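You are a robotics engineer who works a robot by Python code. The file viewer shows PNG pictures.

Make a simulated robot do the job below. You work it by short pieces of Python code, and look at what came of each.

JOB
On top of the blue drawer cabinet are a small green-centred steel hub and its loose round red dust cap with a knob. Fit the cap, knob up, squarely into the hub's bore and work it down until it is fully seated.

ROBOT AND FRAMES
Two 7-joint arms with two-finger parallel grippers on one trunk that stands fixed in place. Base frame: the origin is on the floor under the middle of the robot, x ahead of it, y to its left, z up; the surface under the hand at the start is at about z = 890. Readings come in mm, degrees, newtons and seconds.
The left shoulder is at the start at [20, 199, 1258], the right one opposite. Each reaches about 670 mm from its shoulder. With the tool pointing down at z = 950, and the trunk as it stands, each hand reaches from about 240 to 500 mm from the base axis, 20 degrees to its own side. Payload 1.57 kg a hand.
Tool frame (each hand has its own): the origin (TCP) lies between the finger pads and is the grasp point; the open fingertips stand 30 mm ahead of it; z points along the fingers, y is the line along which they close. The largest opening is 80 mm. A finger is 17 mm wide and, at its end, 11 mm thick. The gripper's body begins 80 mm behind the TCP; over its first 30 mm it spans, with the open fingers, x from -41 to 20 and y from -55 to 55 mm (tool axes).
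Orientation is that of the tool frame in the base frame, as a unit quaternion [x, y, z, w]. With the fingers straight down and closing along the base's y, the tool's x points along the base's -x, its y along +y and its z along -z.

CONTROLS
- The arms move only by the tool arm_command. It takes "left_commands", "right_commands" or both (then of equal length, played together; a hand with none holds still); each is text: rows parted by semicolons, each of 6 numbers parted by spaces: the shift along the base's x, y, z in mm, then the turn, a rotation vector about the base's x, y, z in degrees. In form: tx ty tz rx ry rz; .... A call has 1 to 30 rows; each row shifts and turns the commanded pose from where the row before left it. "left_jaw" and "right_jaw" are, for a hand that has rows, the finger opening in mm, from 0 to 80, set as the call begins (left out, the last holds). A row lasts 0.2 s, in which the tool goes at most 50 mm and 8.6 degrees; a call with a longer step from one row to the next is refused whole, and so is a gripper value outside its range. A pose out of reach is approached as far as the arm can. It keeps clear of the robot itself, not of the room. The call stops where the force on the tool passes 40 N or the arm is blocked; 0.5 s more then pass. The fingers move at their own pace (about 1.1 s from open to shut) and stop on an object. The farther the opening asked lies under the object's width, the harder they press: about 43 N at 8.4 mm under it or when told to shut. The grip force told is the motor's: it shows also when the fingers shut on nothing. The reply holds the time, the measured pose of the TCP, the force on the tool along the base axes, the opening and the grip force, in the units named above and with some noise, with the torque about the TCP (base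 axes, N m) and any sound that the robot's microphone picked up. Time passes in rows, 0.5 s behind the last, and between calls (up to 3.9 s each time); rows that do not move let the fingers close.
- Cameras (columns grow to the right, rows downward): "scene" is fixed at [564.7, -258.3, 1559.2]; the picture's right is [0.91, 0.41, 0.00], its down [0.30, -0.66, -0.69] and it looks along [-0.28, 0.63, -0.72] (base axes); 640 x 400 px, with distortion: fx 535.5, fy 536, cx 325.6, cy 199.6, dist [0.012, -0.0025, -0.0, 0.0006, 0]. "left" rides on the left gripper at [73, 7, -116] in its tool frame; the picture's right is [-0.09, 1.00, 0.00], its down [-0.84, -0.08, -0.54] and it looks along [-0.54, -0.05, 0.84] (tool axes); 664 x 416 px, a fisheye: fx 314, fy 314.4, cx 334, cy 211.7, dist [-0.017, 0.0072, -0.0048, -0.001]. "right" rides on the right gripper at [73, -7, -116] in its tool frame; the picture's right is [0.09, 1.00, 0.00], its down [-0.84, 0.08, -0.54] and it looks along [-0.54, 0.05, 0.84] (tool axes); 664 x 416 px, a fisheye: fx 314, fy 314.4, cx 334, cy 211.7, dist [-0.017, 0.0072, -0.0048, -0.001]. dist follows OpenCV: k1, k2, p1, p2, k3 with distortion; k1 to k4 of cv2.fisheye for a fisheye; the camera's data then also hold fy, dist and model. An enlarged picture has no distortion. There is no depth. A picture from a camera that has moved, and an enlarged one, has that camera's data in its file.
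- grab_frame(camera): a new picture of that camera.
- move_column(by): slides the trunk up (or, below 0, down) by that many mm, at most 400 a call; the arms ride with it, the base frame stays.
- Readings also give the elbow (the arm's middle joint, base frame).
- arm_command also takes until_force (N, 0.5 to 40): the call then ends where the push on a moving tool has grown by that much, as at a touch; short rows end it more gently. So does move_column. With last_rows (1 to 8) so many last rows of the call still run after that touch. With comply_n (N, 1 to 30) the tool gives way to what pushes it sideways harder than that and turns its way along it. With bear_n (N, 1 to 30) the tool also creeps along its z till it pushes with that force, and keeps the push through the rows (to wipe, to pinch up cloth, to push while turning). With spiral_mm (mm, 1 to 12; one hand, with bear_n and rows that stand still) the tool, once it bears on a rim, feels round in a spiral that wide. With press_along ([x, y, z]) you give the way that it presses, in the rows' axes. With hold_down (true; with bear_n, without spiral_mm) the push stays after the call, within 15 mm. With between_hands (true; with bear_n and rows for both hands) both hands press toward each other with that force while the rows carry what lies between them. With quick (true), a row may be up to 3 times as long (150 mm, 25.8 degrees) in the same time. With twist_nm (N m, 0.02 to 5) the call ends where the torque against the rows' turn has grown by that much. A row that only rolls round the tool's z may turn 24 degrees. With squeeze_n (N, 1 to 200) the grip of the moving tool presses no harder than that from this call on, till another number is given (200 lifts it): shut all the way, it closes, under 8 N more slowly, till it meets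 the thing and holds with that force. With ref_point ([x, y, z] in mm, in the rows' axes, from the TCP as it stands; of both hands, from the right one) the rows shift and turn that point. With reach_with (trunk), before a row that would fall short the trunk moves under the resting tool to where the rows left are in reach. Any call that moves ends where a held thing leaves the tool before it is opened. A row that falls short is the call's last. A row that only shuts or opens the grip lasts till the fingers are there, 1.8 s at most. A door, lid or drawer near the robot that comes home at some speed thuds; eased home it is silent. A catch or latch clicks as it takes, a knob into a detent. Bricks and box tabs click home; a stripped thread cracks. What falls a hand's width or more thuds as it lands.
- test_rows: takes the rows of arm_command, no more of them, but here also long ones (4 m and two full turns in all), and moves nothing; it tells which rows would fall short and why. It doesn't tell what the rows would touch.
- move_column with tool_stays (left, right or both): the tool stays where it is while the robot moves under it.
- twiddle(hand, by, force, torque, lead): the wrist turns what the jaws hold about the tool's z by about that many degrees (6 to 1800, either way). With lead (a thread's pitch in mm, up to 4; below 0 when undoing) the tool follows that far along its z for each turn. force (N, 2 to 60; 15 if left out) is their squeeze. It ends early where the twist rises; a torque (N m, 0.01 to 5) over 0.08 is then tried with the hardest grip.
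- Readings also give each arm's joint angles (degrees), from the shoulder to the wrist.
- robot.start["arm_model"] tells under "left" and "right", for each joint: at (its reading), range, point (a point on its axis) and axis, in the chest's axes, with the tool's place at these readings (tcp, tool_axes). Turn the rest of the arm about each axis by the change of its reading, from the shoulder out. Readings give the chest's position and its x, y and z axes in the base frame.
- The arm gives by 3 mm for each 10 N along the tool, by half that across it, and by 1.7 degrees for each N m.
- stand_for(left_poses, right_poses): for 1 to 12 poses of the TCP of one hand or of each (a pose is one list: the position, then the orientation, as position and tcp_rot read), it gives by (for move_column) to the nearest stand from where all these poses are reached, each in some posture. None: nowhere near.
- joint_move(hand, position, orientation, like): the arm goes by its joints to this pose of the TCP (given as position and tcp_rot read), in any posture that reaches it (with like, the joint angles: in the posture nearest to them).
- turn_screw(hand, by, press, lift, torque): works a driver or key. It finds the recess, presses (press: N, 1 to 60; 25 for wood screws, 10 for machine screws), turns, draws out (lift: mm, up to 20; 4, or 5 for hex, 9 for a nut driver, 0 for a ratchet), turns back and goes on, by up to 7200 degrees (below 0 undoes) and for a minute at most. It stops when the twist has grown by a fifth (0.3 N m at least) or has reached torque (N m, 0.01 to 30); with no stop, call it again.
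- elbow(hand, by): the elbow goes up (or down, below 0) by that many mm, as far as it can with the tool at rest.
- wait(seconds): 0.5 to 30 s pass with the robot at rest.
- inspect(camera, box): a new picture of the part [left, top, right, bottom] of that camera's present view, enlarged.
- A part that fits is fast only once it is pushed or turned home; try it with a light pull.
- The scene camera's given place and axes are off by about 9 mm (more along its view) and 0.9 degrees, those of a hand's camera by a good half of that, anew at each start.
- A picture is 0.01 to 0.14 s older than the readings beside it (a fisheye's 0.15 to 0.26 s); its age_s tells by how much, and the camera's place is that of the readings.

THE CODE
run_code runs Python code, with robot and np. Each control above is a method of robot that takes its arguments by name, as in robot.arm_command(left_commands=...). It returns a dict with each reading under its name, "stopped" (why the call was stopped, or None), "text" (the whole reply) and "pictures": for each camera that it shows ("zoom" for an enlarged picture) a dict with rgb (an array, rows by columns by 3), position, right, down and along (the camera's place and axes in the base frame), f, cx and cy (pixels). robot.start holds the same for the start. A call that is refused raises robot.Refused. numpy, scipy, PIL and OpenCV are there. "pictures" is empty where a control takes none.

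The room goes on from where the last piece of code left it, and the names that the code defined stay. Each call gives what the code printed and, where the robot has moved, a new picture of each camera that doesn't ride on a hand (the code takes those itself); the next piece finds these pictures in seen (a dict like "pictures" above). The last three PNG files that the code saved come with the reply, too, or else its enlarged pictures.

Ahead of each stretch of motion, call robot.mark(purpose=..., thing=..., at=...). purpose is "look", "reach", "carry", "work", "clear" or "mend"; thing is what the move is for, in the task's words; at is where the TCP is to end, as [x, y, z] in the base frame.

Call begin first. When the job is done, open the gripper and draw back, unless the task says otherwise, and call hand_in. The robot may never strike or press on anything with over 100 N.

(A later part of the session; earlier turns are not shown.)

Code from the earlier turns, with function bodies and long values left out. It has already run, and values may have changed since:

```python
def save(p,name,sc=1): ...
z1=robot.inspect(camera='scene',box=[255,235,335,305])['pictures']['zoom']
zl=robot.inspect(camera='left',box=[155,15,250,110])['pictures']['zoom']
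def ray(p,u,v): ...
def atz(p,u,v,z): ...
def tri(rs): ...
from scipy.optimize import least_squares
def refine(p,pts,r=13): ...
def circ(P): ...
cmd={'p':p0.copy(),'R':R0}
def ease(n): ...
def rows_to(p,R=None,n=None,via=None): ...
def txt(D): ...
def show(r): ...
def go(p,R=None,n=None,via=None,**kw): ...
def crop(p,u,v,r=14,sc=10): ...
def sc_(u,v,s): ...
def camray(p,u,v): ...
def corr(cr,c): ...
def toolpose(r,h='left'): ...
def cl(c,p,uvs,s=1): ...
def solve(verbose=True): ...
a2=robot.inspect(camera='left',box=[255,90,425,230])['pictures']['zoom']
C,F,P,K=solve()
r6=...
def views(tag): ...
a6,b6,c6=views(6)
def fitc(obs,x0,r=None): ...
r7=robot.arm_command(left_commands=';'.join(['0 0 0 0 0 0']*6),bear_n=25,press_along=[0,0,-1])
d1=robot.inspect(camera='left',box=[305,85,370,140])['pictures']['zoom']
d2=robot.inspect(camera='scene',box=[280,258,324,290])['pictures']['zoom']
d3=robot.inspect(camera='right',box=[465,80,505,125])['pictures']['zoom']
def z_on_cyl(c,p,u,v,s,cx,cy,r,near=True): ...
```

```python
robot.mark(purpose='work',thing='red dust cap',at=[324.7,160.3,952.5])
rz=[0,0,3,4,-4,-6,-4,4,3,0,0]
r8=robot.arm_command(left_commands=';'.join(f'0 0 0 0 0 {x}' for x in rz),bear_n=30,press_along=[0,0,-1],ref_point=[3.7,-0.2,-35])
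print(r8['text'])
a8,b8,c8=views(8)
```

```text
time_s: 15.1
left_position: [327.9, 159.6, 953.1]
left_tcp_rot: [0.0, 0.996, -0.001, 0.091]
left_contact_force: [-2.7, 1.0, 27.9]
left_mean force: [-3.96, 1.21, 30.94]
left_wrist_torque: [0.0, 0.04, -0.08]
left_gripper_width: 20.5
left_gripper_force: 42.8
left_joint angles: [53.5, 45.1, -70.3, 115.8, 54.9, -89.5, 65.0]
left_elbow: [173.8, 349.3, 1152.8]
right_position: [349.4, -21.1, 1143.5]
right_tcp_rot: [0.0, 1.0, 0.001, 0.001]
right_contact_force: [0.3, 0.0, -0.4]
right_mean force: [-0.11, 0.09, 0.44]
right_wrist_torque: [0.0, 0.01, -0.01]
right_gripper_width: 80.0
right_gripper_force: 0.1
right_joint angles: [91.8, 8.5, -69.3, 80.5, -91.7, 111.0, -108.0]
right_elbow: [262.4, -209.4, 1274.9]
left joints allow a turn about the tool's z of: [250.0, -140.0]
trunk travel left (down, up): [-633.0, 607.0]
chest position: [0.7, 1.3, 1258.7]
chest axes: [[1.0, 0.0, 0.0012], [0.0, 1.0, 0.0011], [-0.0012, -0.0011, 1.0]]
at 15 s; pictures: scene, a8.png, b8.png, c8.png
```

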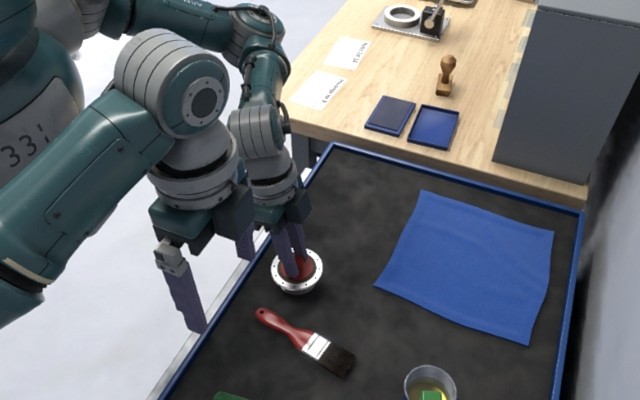

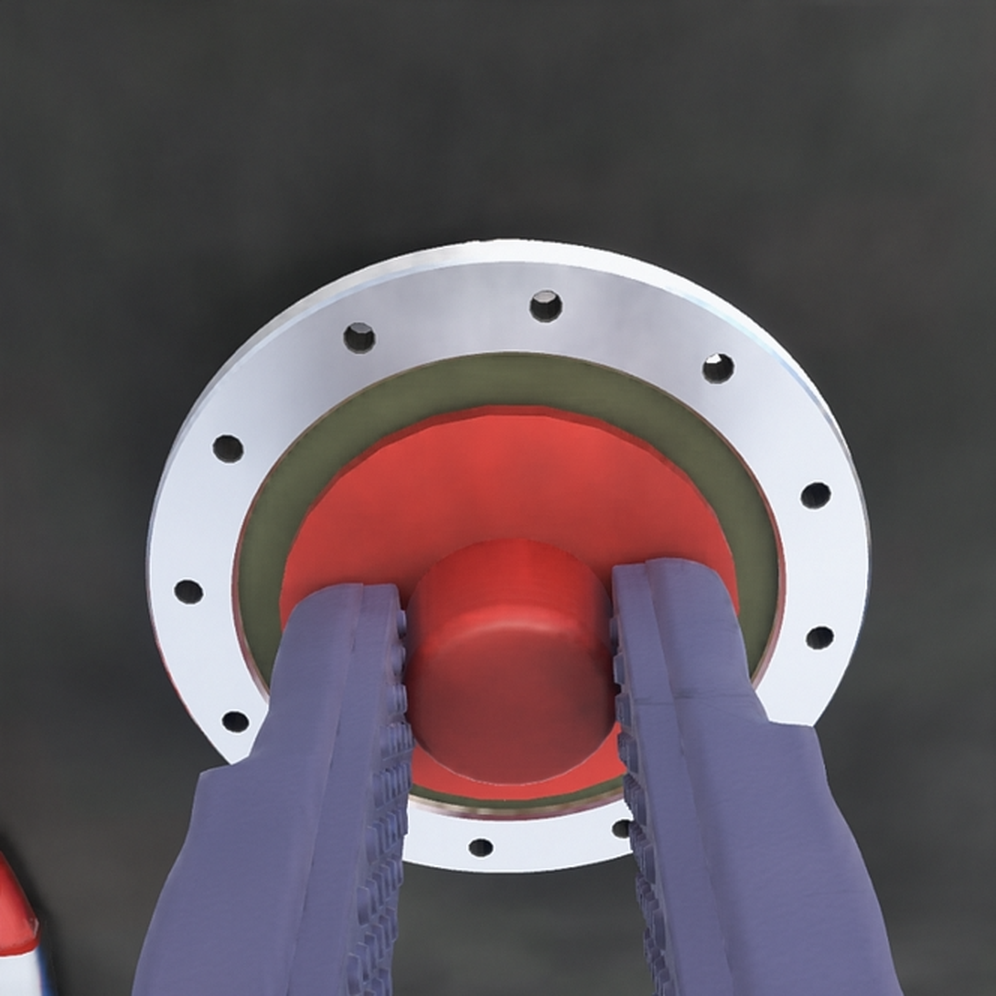

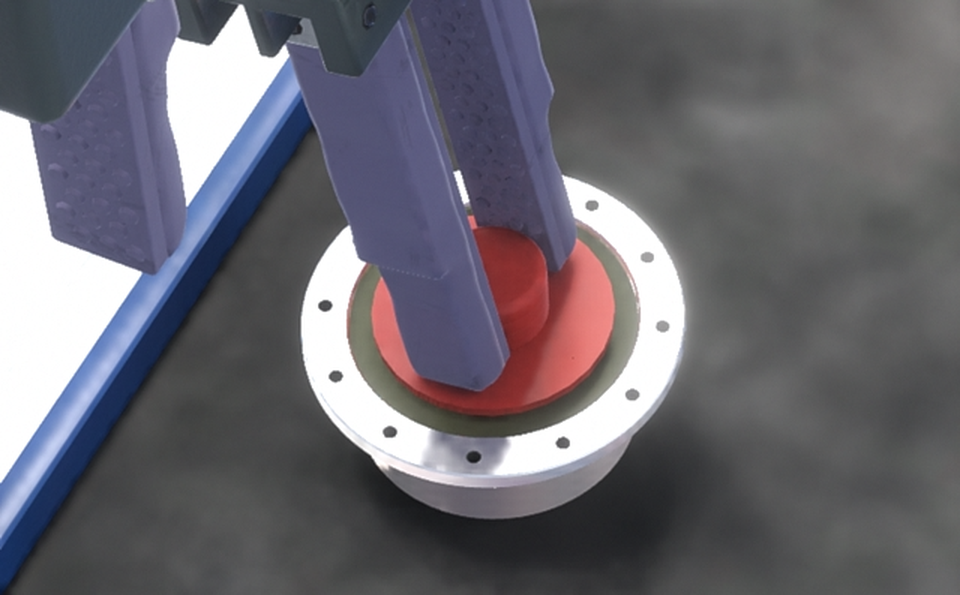

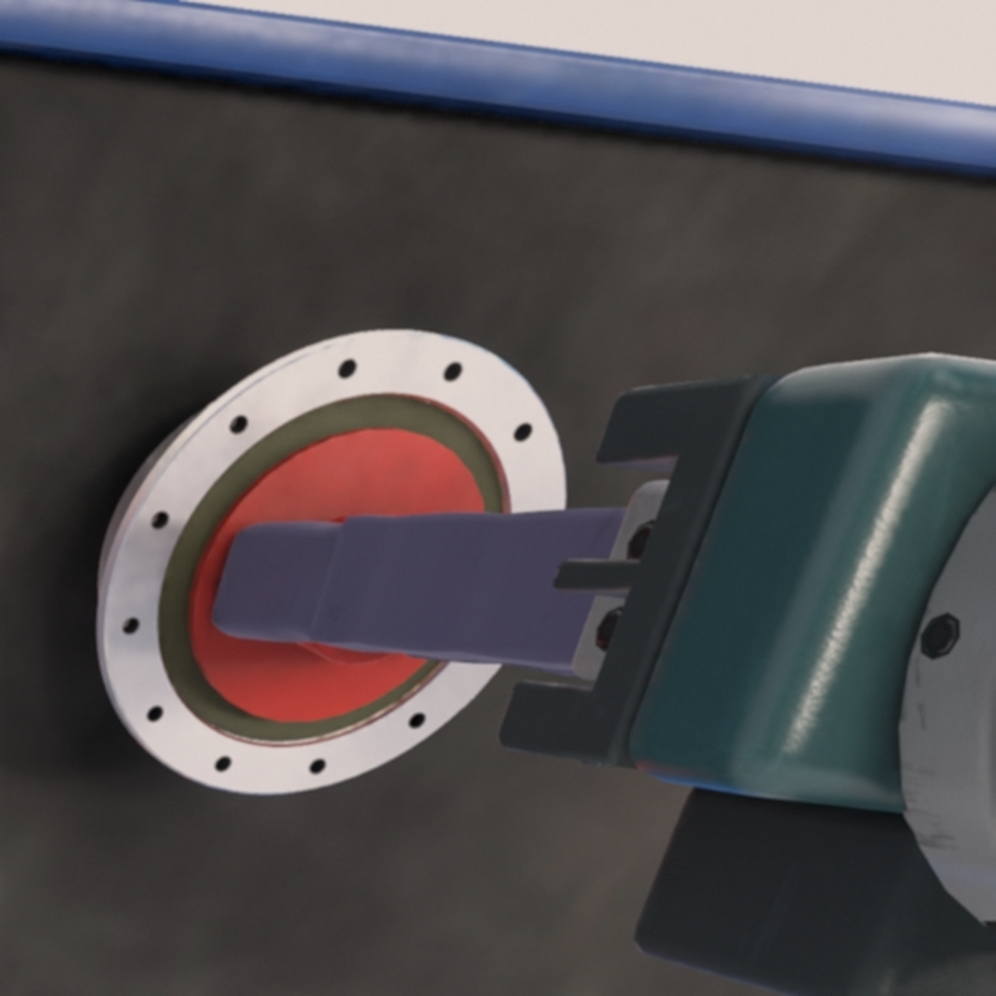

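```python
q=robot.grab_frame(camera='left');print(q['text']);print([k for k in q])
```

```text
taken
['stopped', 'text', 'taken', 'pictures']
at 15 s; pictures: none, as the robot has not moved
```

```python
robot.mark(purpose='work',thing='red dust cap',at=[327.9,159.6,956])
r9=robot.arm_command(left_commands='0 0 2 0 0 0;0 0 2 0 0 0;0 0 0 0 0 0;0 0 0 0 0 0')
print(r9['text'])
a9,b9,c9=views(9)
```

```text
time_s: 15.9
left_position: [327.9, 159.6, 953.1]
left_tcp_rot: [0.001, 0.996, -0.001, 0.091]
left_contact_force: [-0.8, 0.3, 17.8]
left_mean force: [-0.1, 1.22, 16.93]
left_wrist_torque: [0.03, -0.04, 0.02]
left_gripper_width: 20.5
left_gripper_force: 43.3
left_joint angles: [53.4, 45.2, -70.2, 115.8, 54.9, -89.5, 64.9]
left_elbow: [173.8, 349.3, 1152.8]
right_position: [349.3, -21.4, 1143.9]
right_tcp_rot: [0.0, 1.0, 0.0, 0.001]
right_contact_force: [0.5, -0.1, 0.4]
right_mean force: [0.15, 0.46, 0.13]
right_wrist_torque: [0.0, -0.04, -0.01]
right_gripper_width: 80.0
right_gripper_force: 0.0
right_joint angles: [91.9, 8.5, -69.2, 80.5, -91.7, 111.1, -108.0]
right_elbow: [262.4, -209.4, 1274.9]
left joints allow a turn about the tool's z of: [250.0, -140.0]
trunk travel left (down, up): [-633.0, 607.0]
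chest position: [0.6, 1.1, 1258.6]
chest axes: [[1.0, 0.0, 0.0011], [0.0, 1.0, 0.0007], [-0.0011, -0.0007, 1.0]]
at 16 s; pictures: scene, a9.png, b9.png, c9.png
```

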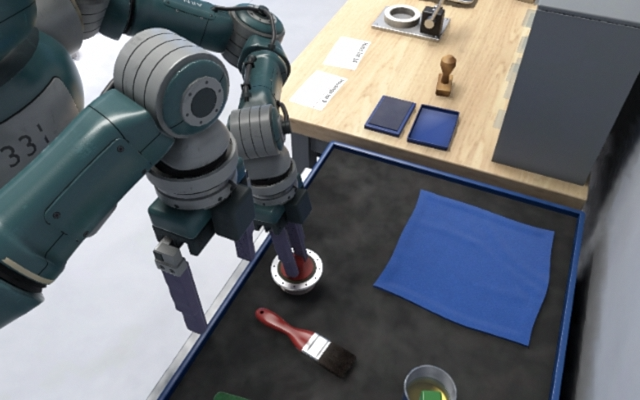

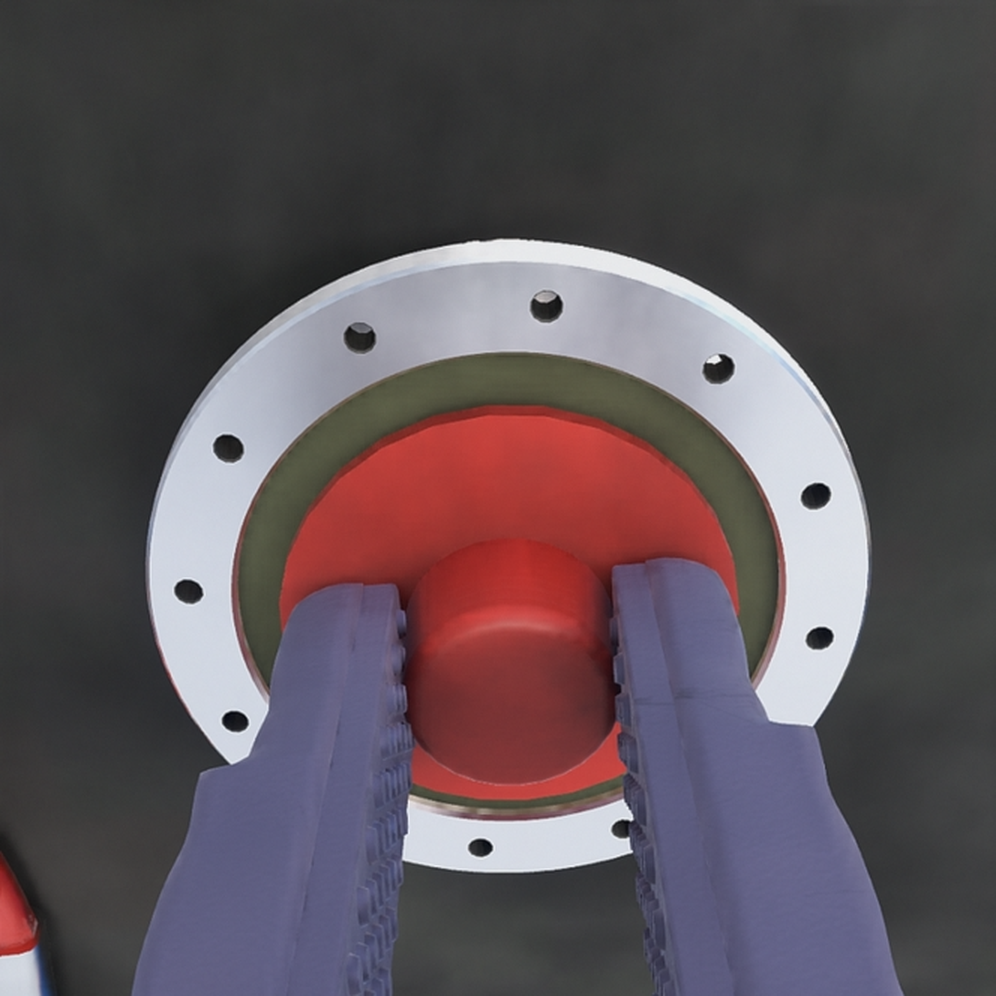

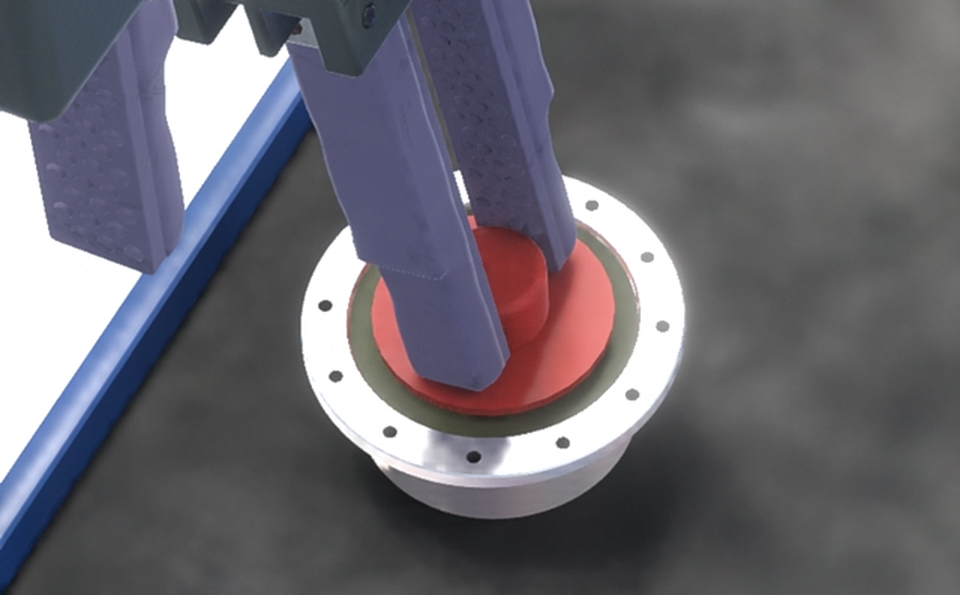

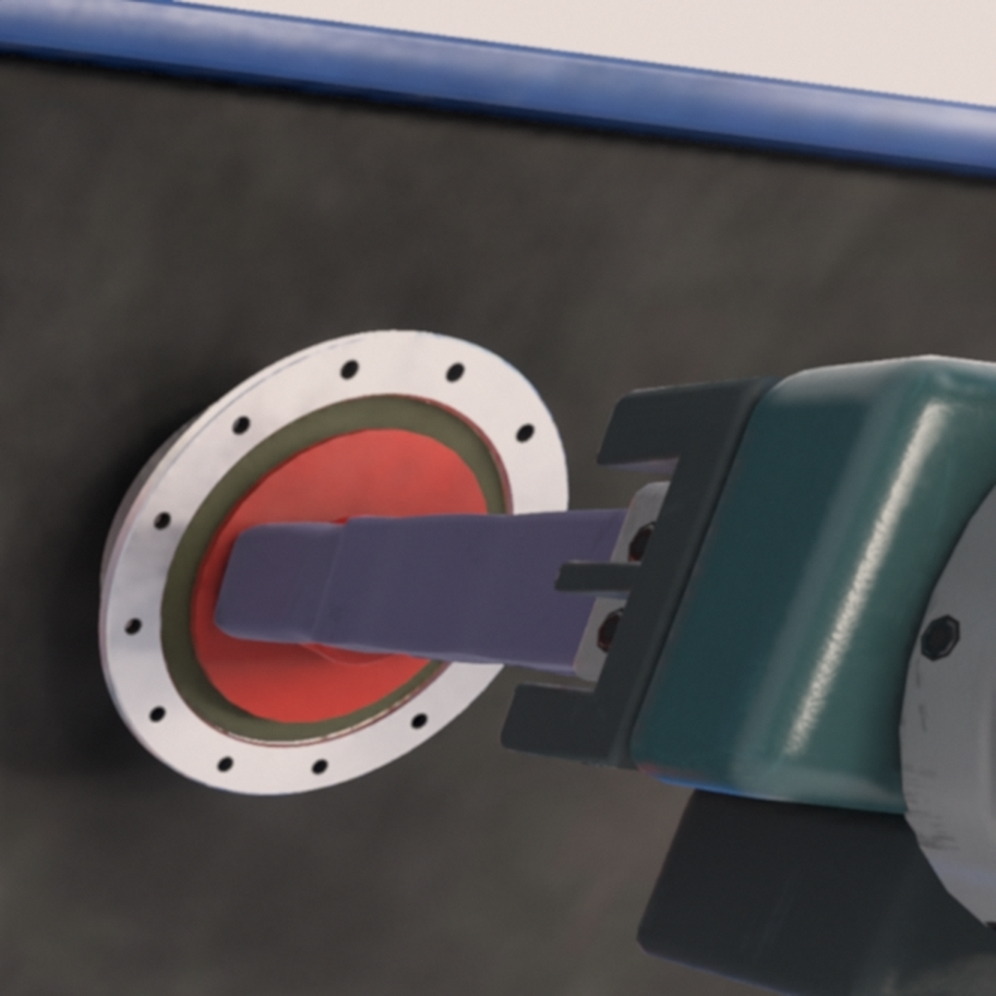

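```python
r10=robot.arm_command(left_commands='0 0 3 0 0 0;0 0 2.5 0 0 0;0 0 1.5 0 0 0;0 0 1.5 0 0 0;0 0 0 0 0 0;0 0 0 0 0 0')
print(r10['text'])
a10,b10,c10=views(10)
```

```text
time_s: 17.2
left_position: [324.4, 160.7, 952.2]
left_tcp_rot: [0.001, 0.996, 0.0, 0.087]
left_contact_force: [0.6, -0.6, 0.0]
left_mean force: [0.45, -0.02, -0.64]
left_wrist_torque: [0.01, -0.04, -0.01]
left_gripper_width: 20.5
left_gripper_force: 42.3
left_joint angles: [53.5, 45.3, -70.1, 116.1, 55.4, -90.0, 65.0]
left_elbow: [173.8, 350.7, 1156.0]
right_position: [348.3, -22.4, 1144.1]
right_tcp_rot: [0.0, 1.0, 0.0, 0.0]
right_contact_force: [-0.5, 1.0, 0.0]
right_mean force: [-0.12, -0.26, -0.34]
right_wrist_torque: [-0.02, 0.01, -0.01]
right_gripper_width: 80.0
right_gripper_force: 0.1
right_joint angles: [91.9, 8.4, -69.2, 80.5, -91.7, 111.1, -108.0]
right_elbow: [262.4, -209.4, 1274.9]
left joints allow a turn about the tool's z of: [250.0, -130.0]
trunk travel left (down, up): [-633.0, 607.0]
chest position: [-0.6, 0.7, 1257.5]
chest axes: [[1.0, 0.0, 0.0], [0.0, 1.0, -0.0001], [0.0, 0.0001, 1.0]]
at 17 s; pictures: scene, a10.png, b10.png, c10.png
```

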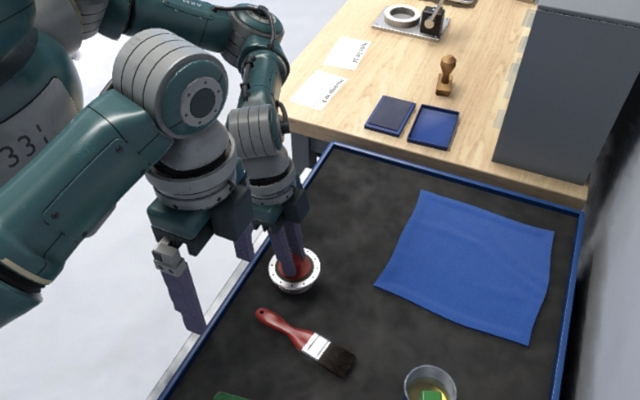

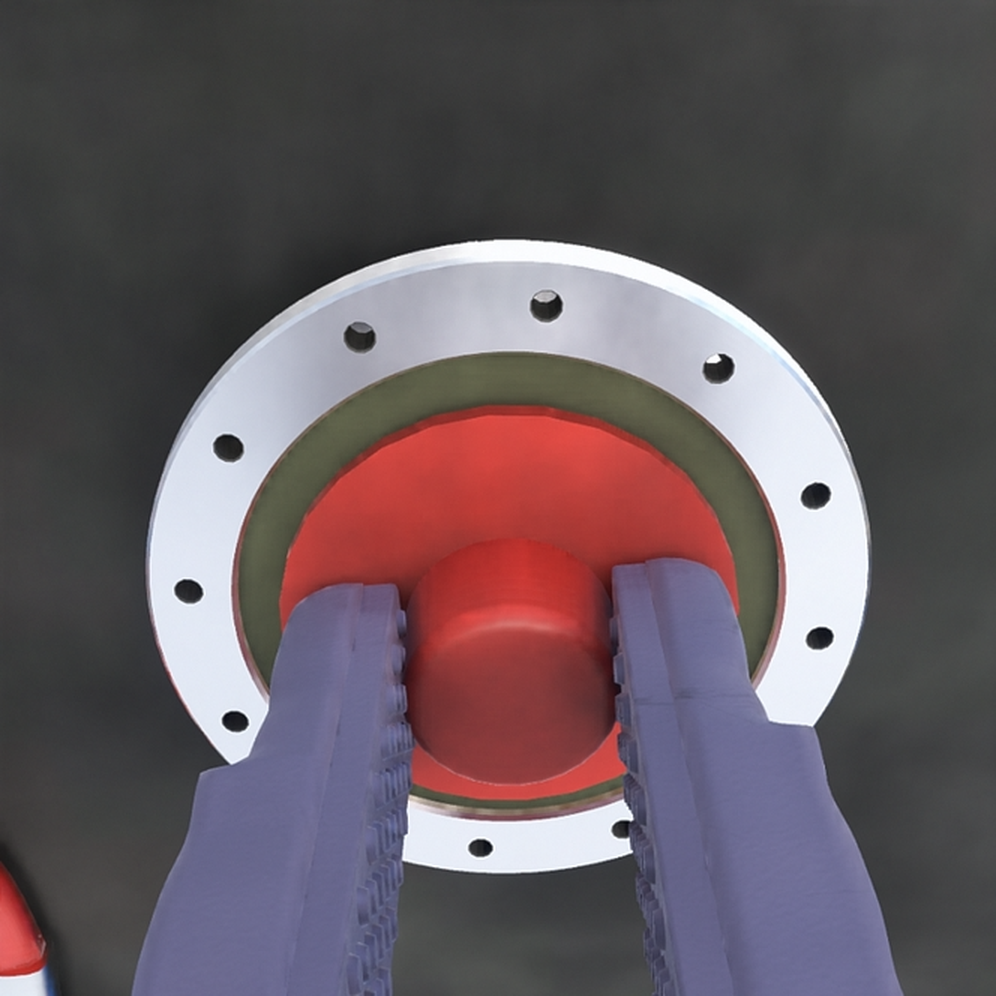

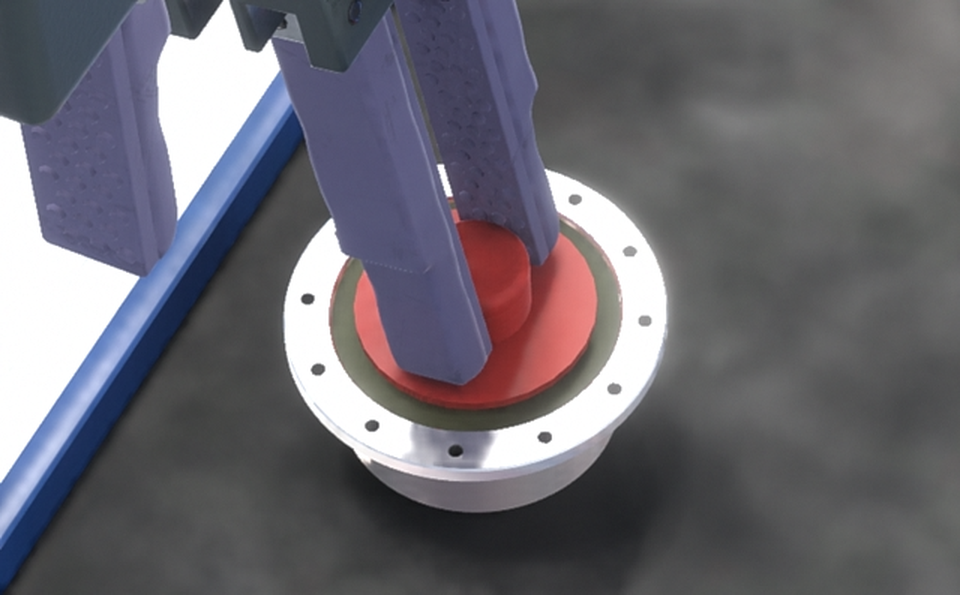

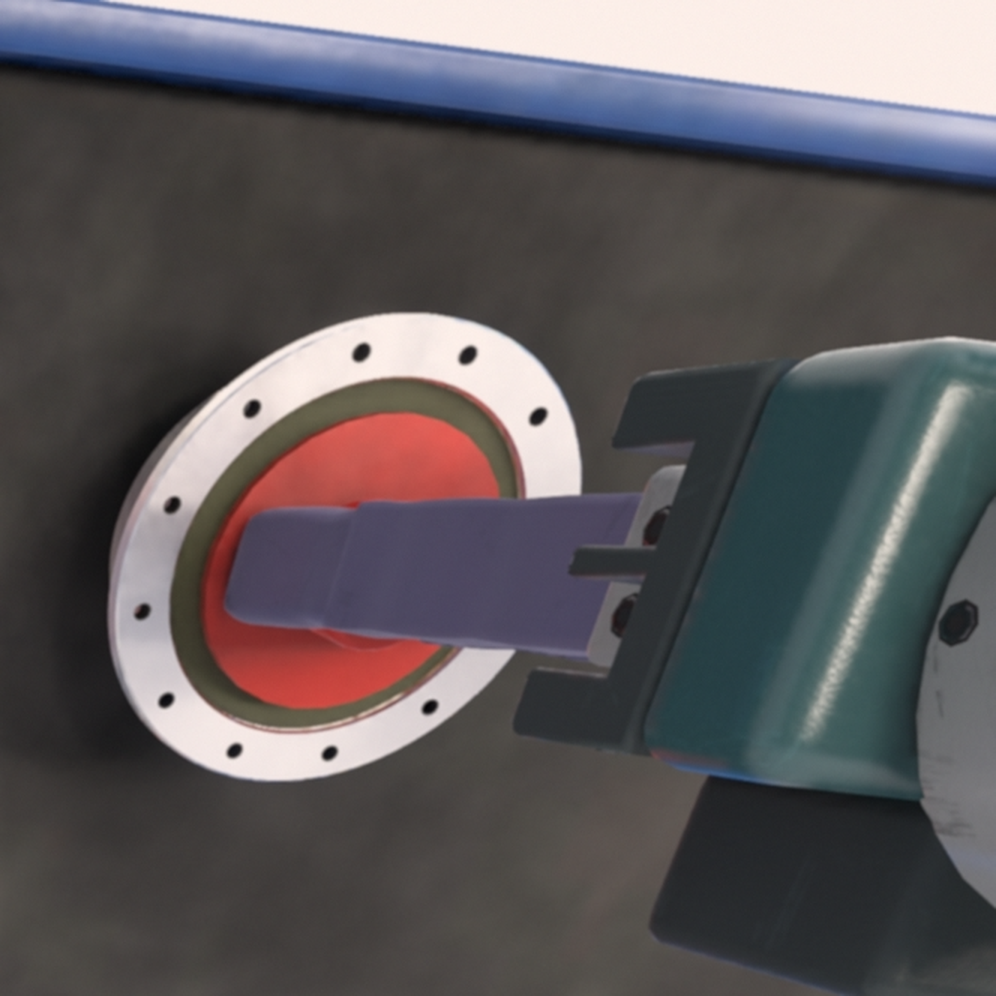

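```python
robot.mark(purpose='work',thing='red dust cap',at=[324.4,160.7,956.5])
r11=robot.arm_command(left_commands='0 0 2 0 0 0;0 0 2 0 0 0;0 0 0 0 0 0;0 0 0 0 0 0')
print(r11['text'])
a11,b11,c11=views(11)
```

```text
time_s: 18.1
left_position: [324.9, 160.7, 956.9]
left_tcp_rot: [0.001, 0.996, 0.0, 0.086]
left_contact_force: [0.3, 0.2, -1.2]
left_mean force: [0.15, -0.02, -2.19]
left_wrist_torque: [0.01, 0.02, -0.01]
left_gripper_width: 20.5
left_gripper_force: 43.1
left_joint angles: [54.0, 45.4, -69.8, 116.3, 56.1, -90.5, 64.9]
left_elbow: [172.7, 353.5, 1154.5]
right_position: [348.2, -22.4, 1143.9]
right_tcp_rot: [0.0, 1.0, 0.0, 0.0]
right_contact_force: [0.0, -0.9, -0.4]
right_mean force: [-0.2, 0.09, -0.17]
right_wrist_torque: [-0.01, 0.01, 0.03]
right_gripper_width: 80.0
right_gripper_force: 0.1
right_joint angles: [91.9, 8.5, -69.2, 80.5, -91.7, 111.1, -108.0]
right_elbow: [262.4, -209.4, 1274.9]
left joints allow a turn about the tool's z of: [250.0, -130.0]
trunk travel left (down, up): [-633.0, 607.0]
chest position: [-0.7, 0.7, 1257.5]
chest axes: [[1.0, 0.0, -0.0001], [0.0, 1.0, -0.0001], [0.0001, 0.0001, 1.0]]
at 18 s; pictures: scene, a11.png, b11.png, c11.png
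```

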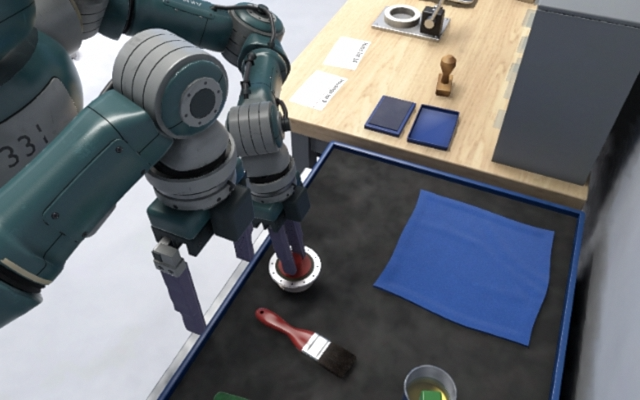

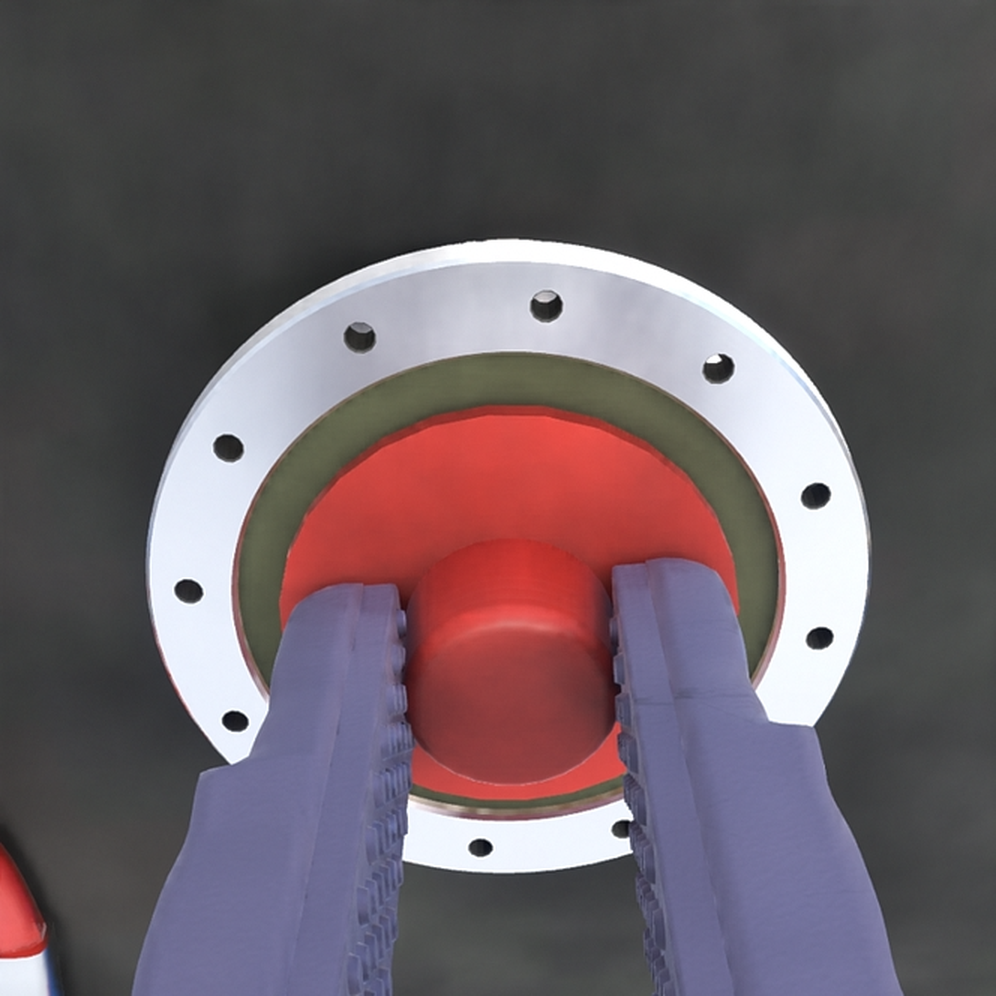

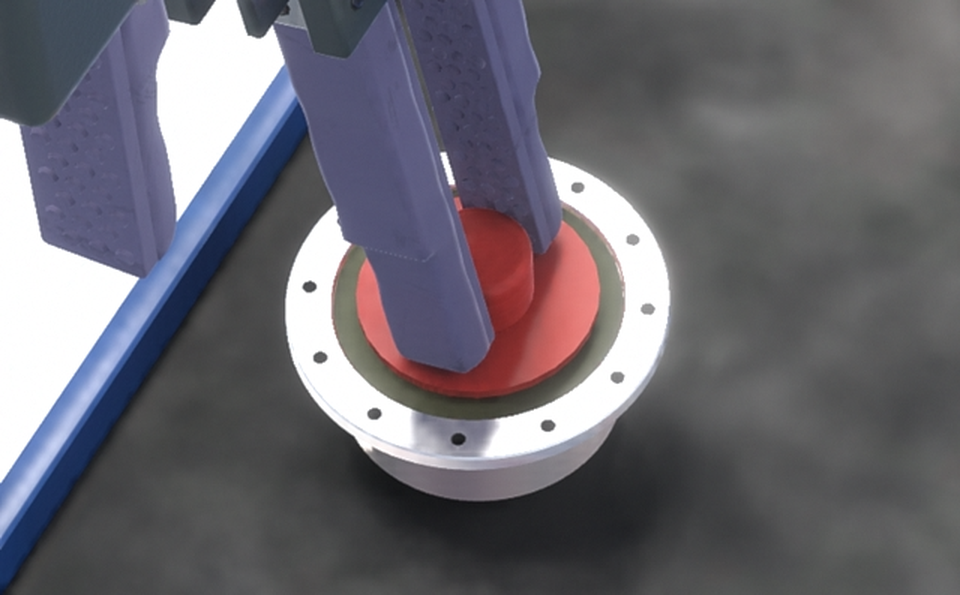

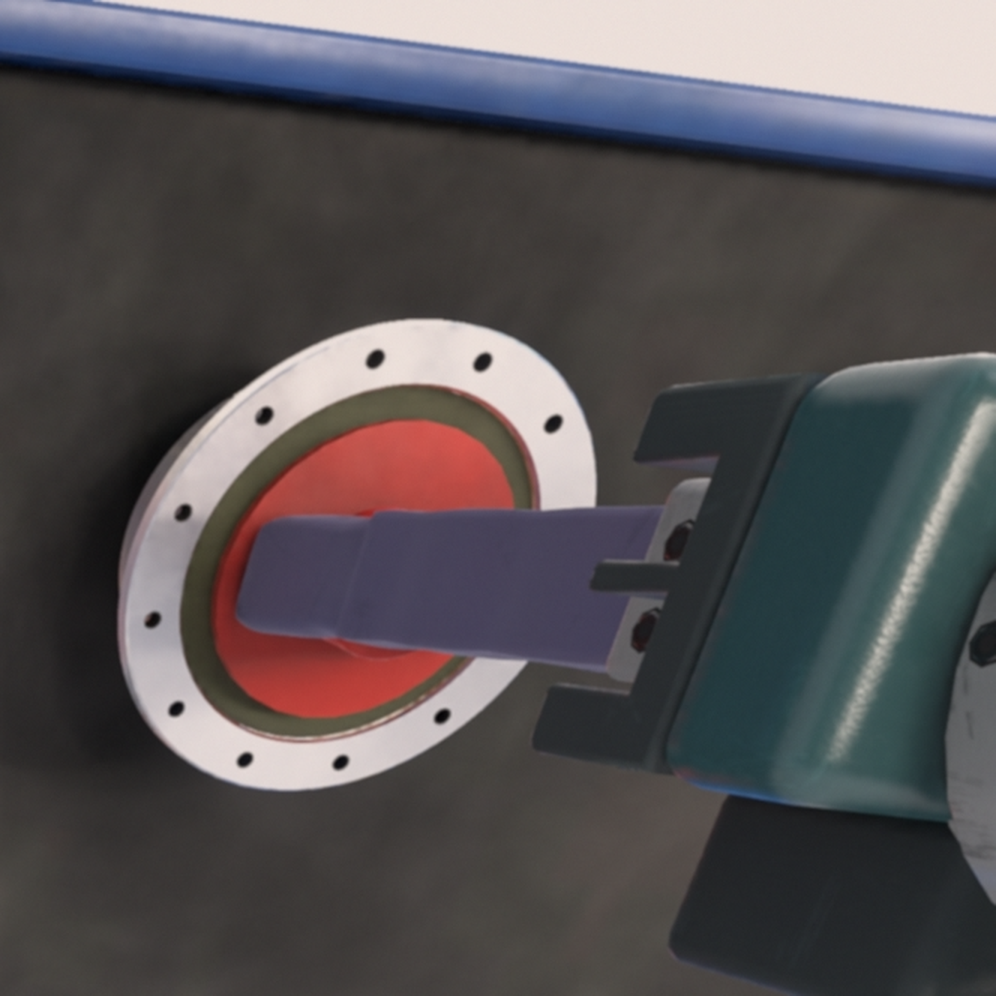

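```python
robot.mark(purpose='carry',thing='hub with its dust cap',at=[324.6,160.7,952.8])
r12=robot.arm_command(left_commands='0 0 -2.8 0 0 0;0 0 -1.8 0 0 0');show(r12)
robot.mark(purpose='clear',thing='red dust cap',at=[335,225,1065])
r13=robot.arm_command(left_commands='0 0 0 0 0 0',left_jaw=45);show(r13)
cmd['p']=np.array(r13['left_position'])
D,_,_=rows_to([335,225,1065],n=7,via=[322,160.7,1040])
tr=robot.test_rows(left_commands=txt(D))['text'];print(tr)
if 'every row' in tr and r13['left_gripper_width']>35:
    r14=go([335,225,1065],n=7,via=[322,160.7,1040],left_jaw=80)
    e1=robot.inspect(camera='scene',box=[255,230,335,305])['pictures']['zoom'];save(e1,'e1.png',1.5)
    e2=robot.inspect(camera='right',box=[455,60,545,145])['pictures']['zoom'];save(e2,'e2.png',1.5)
    e3=robot.grab_frame(camera='left')['pictures']['left'];save(e3,'e3.png',1.5)
```

```text
stopped None
time_s 18.8
left_position [325.6, 160.9, 952.6]
left_tcp_rot [0.0, 0.996, 0.0, 0.087]
left_contact_force [-0.5, 0.5, 0.7]
left_wrist_torque [0.03, -0.06, 0.01]
left_gripper_width 20.5
left_gripper_force 42.7
left_joint angles [53.5, 45.1, -70.0, 115.9, 55.4, -90.0, 64.9]
chest position [-0.6, 0.8, 1257.6]
stopped None
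time_s 19.8
left_position [325.7, 160.9, 952.2]
left_tcp_rot [0.0, 0.996, 0.001, 0.087]
left_contact_force [-0.1, -0.2, 1.4]
left_wrist_torque [0.05, 0.03, -0.02]
left_gripper_width 45.4
left_gripper_force 0.0
left_joint angles [53.5, 45.1, -70.1, 115.8, 55.3, -90.0, 64.9]
chest position [-0.5, 0.7, 1257.5]
every row is in reach
stopped None
time_s 21.7
left_position [334.4, 223.9, 1065.5]
left_tcp_rot [0.0, 0.996, 0.0, 0.087]
left_contact_force [0.4, 0.1, 0.5]
left_wrist_torque [0.03, 0.01, -0.03]
left_gripper_width 80.0
left_gripper_force 0.1
left_joint angles [65.5, 57.0, -56.4, 118.9, 75.8, -101.6, 55.0]
chest position [-0.6, 0.7, 1257.5]
at 22 s; pictures: scene, e1.png, e2.png, e3.png
```

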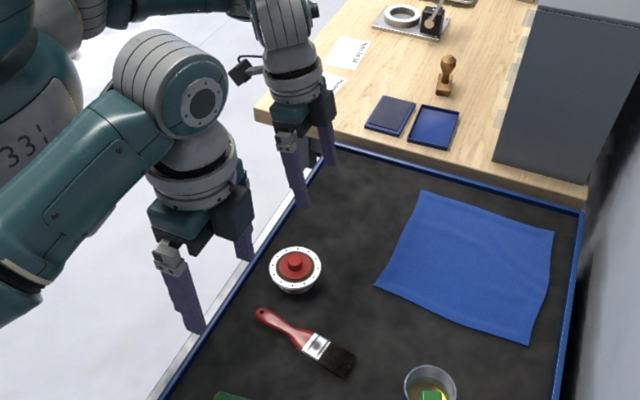

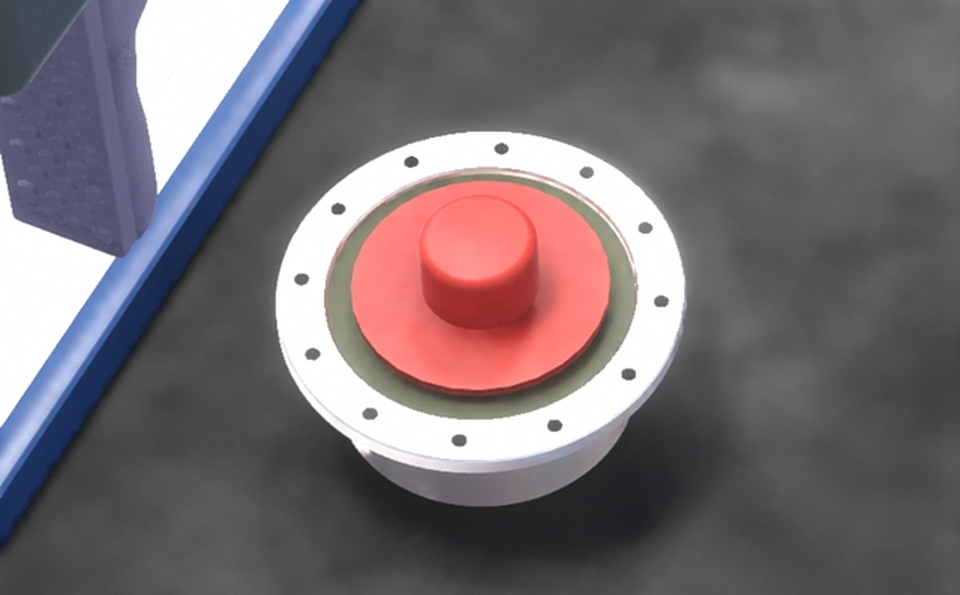

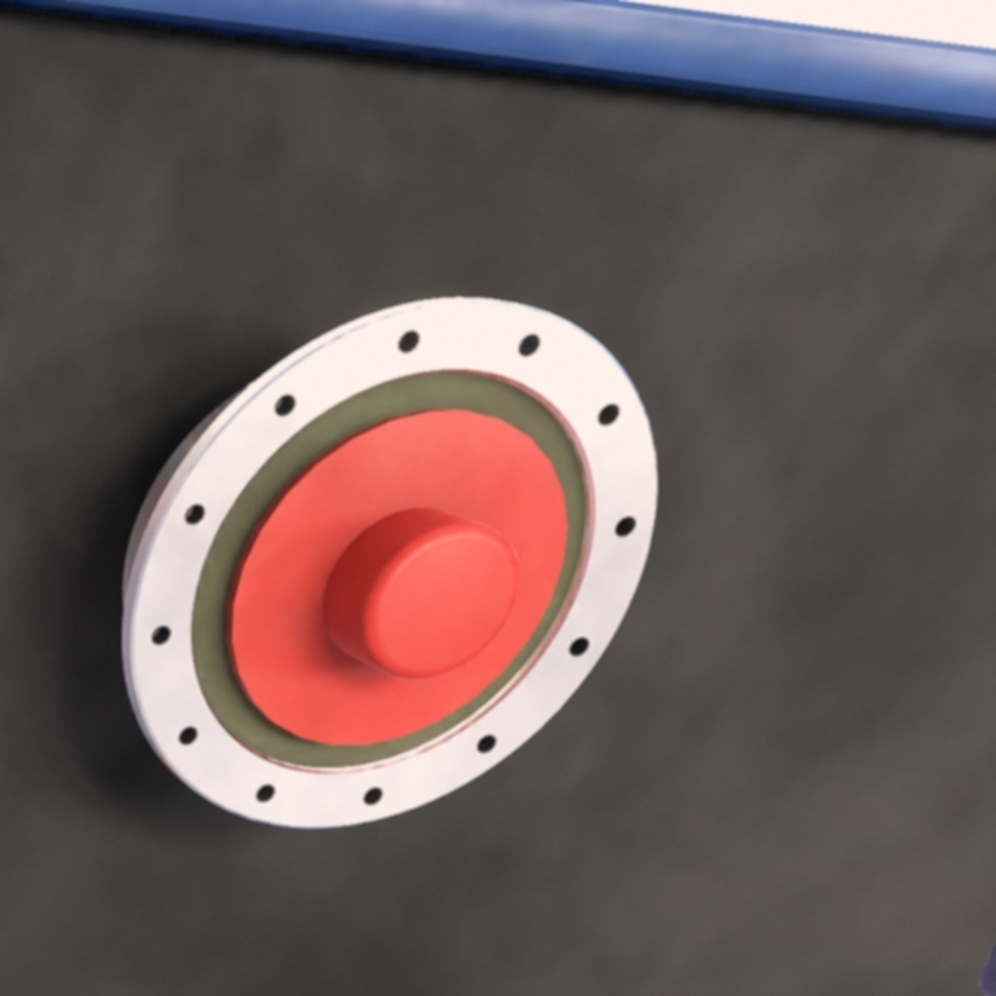

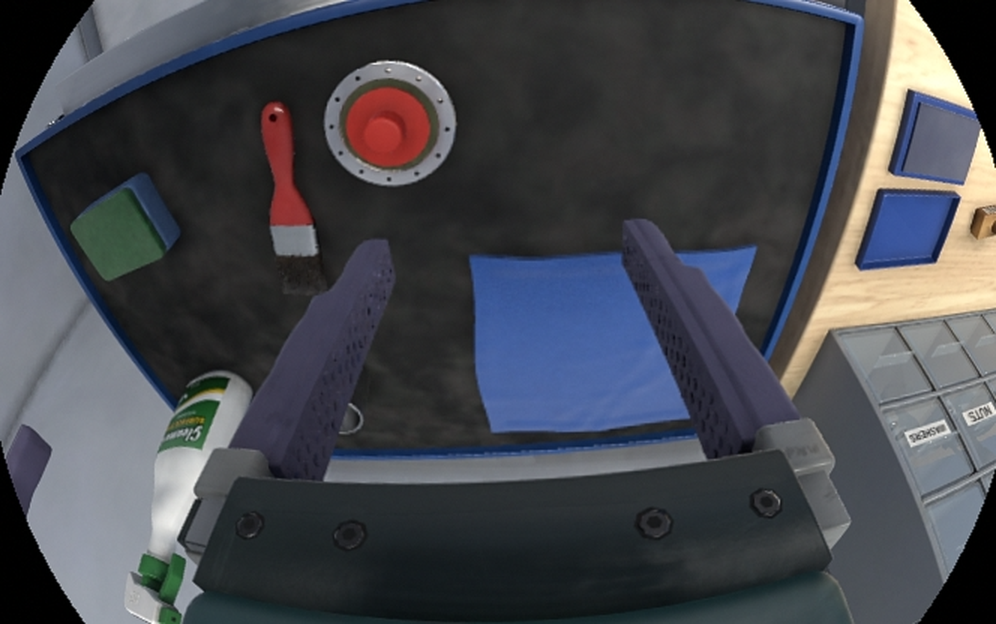

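Request:
hand_in()

```text
Handed in.
```

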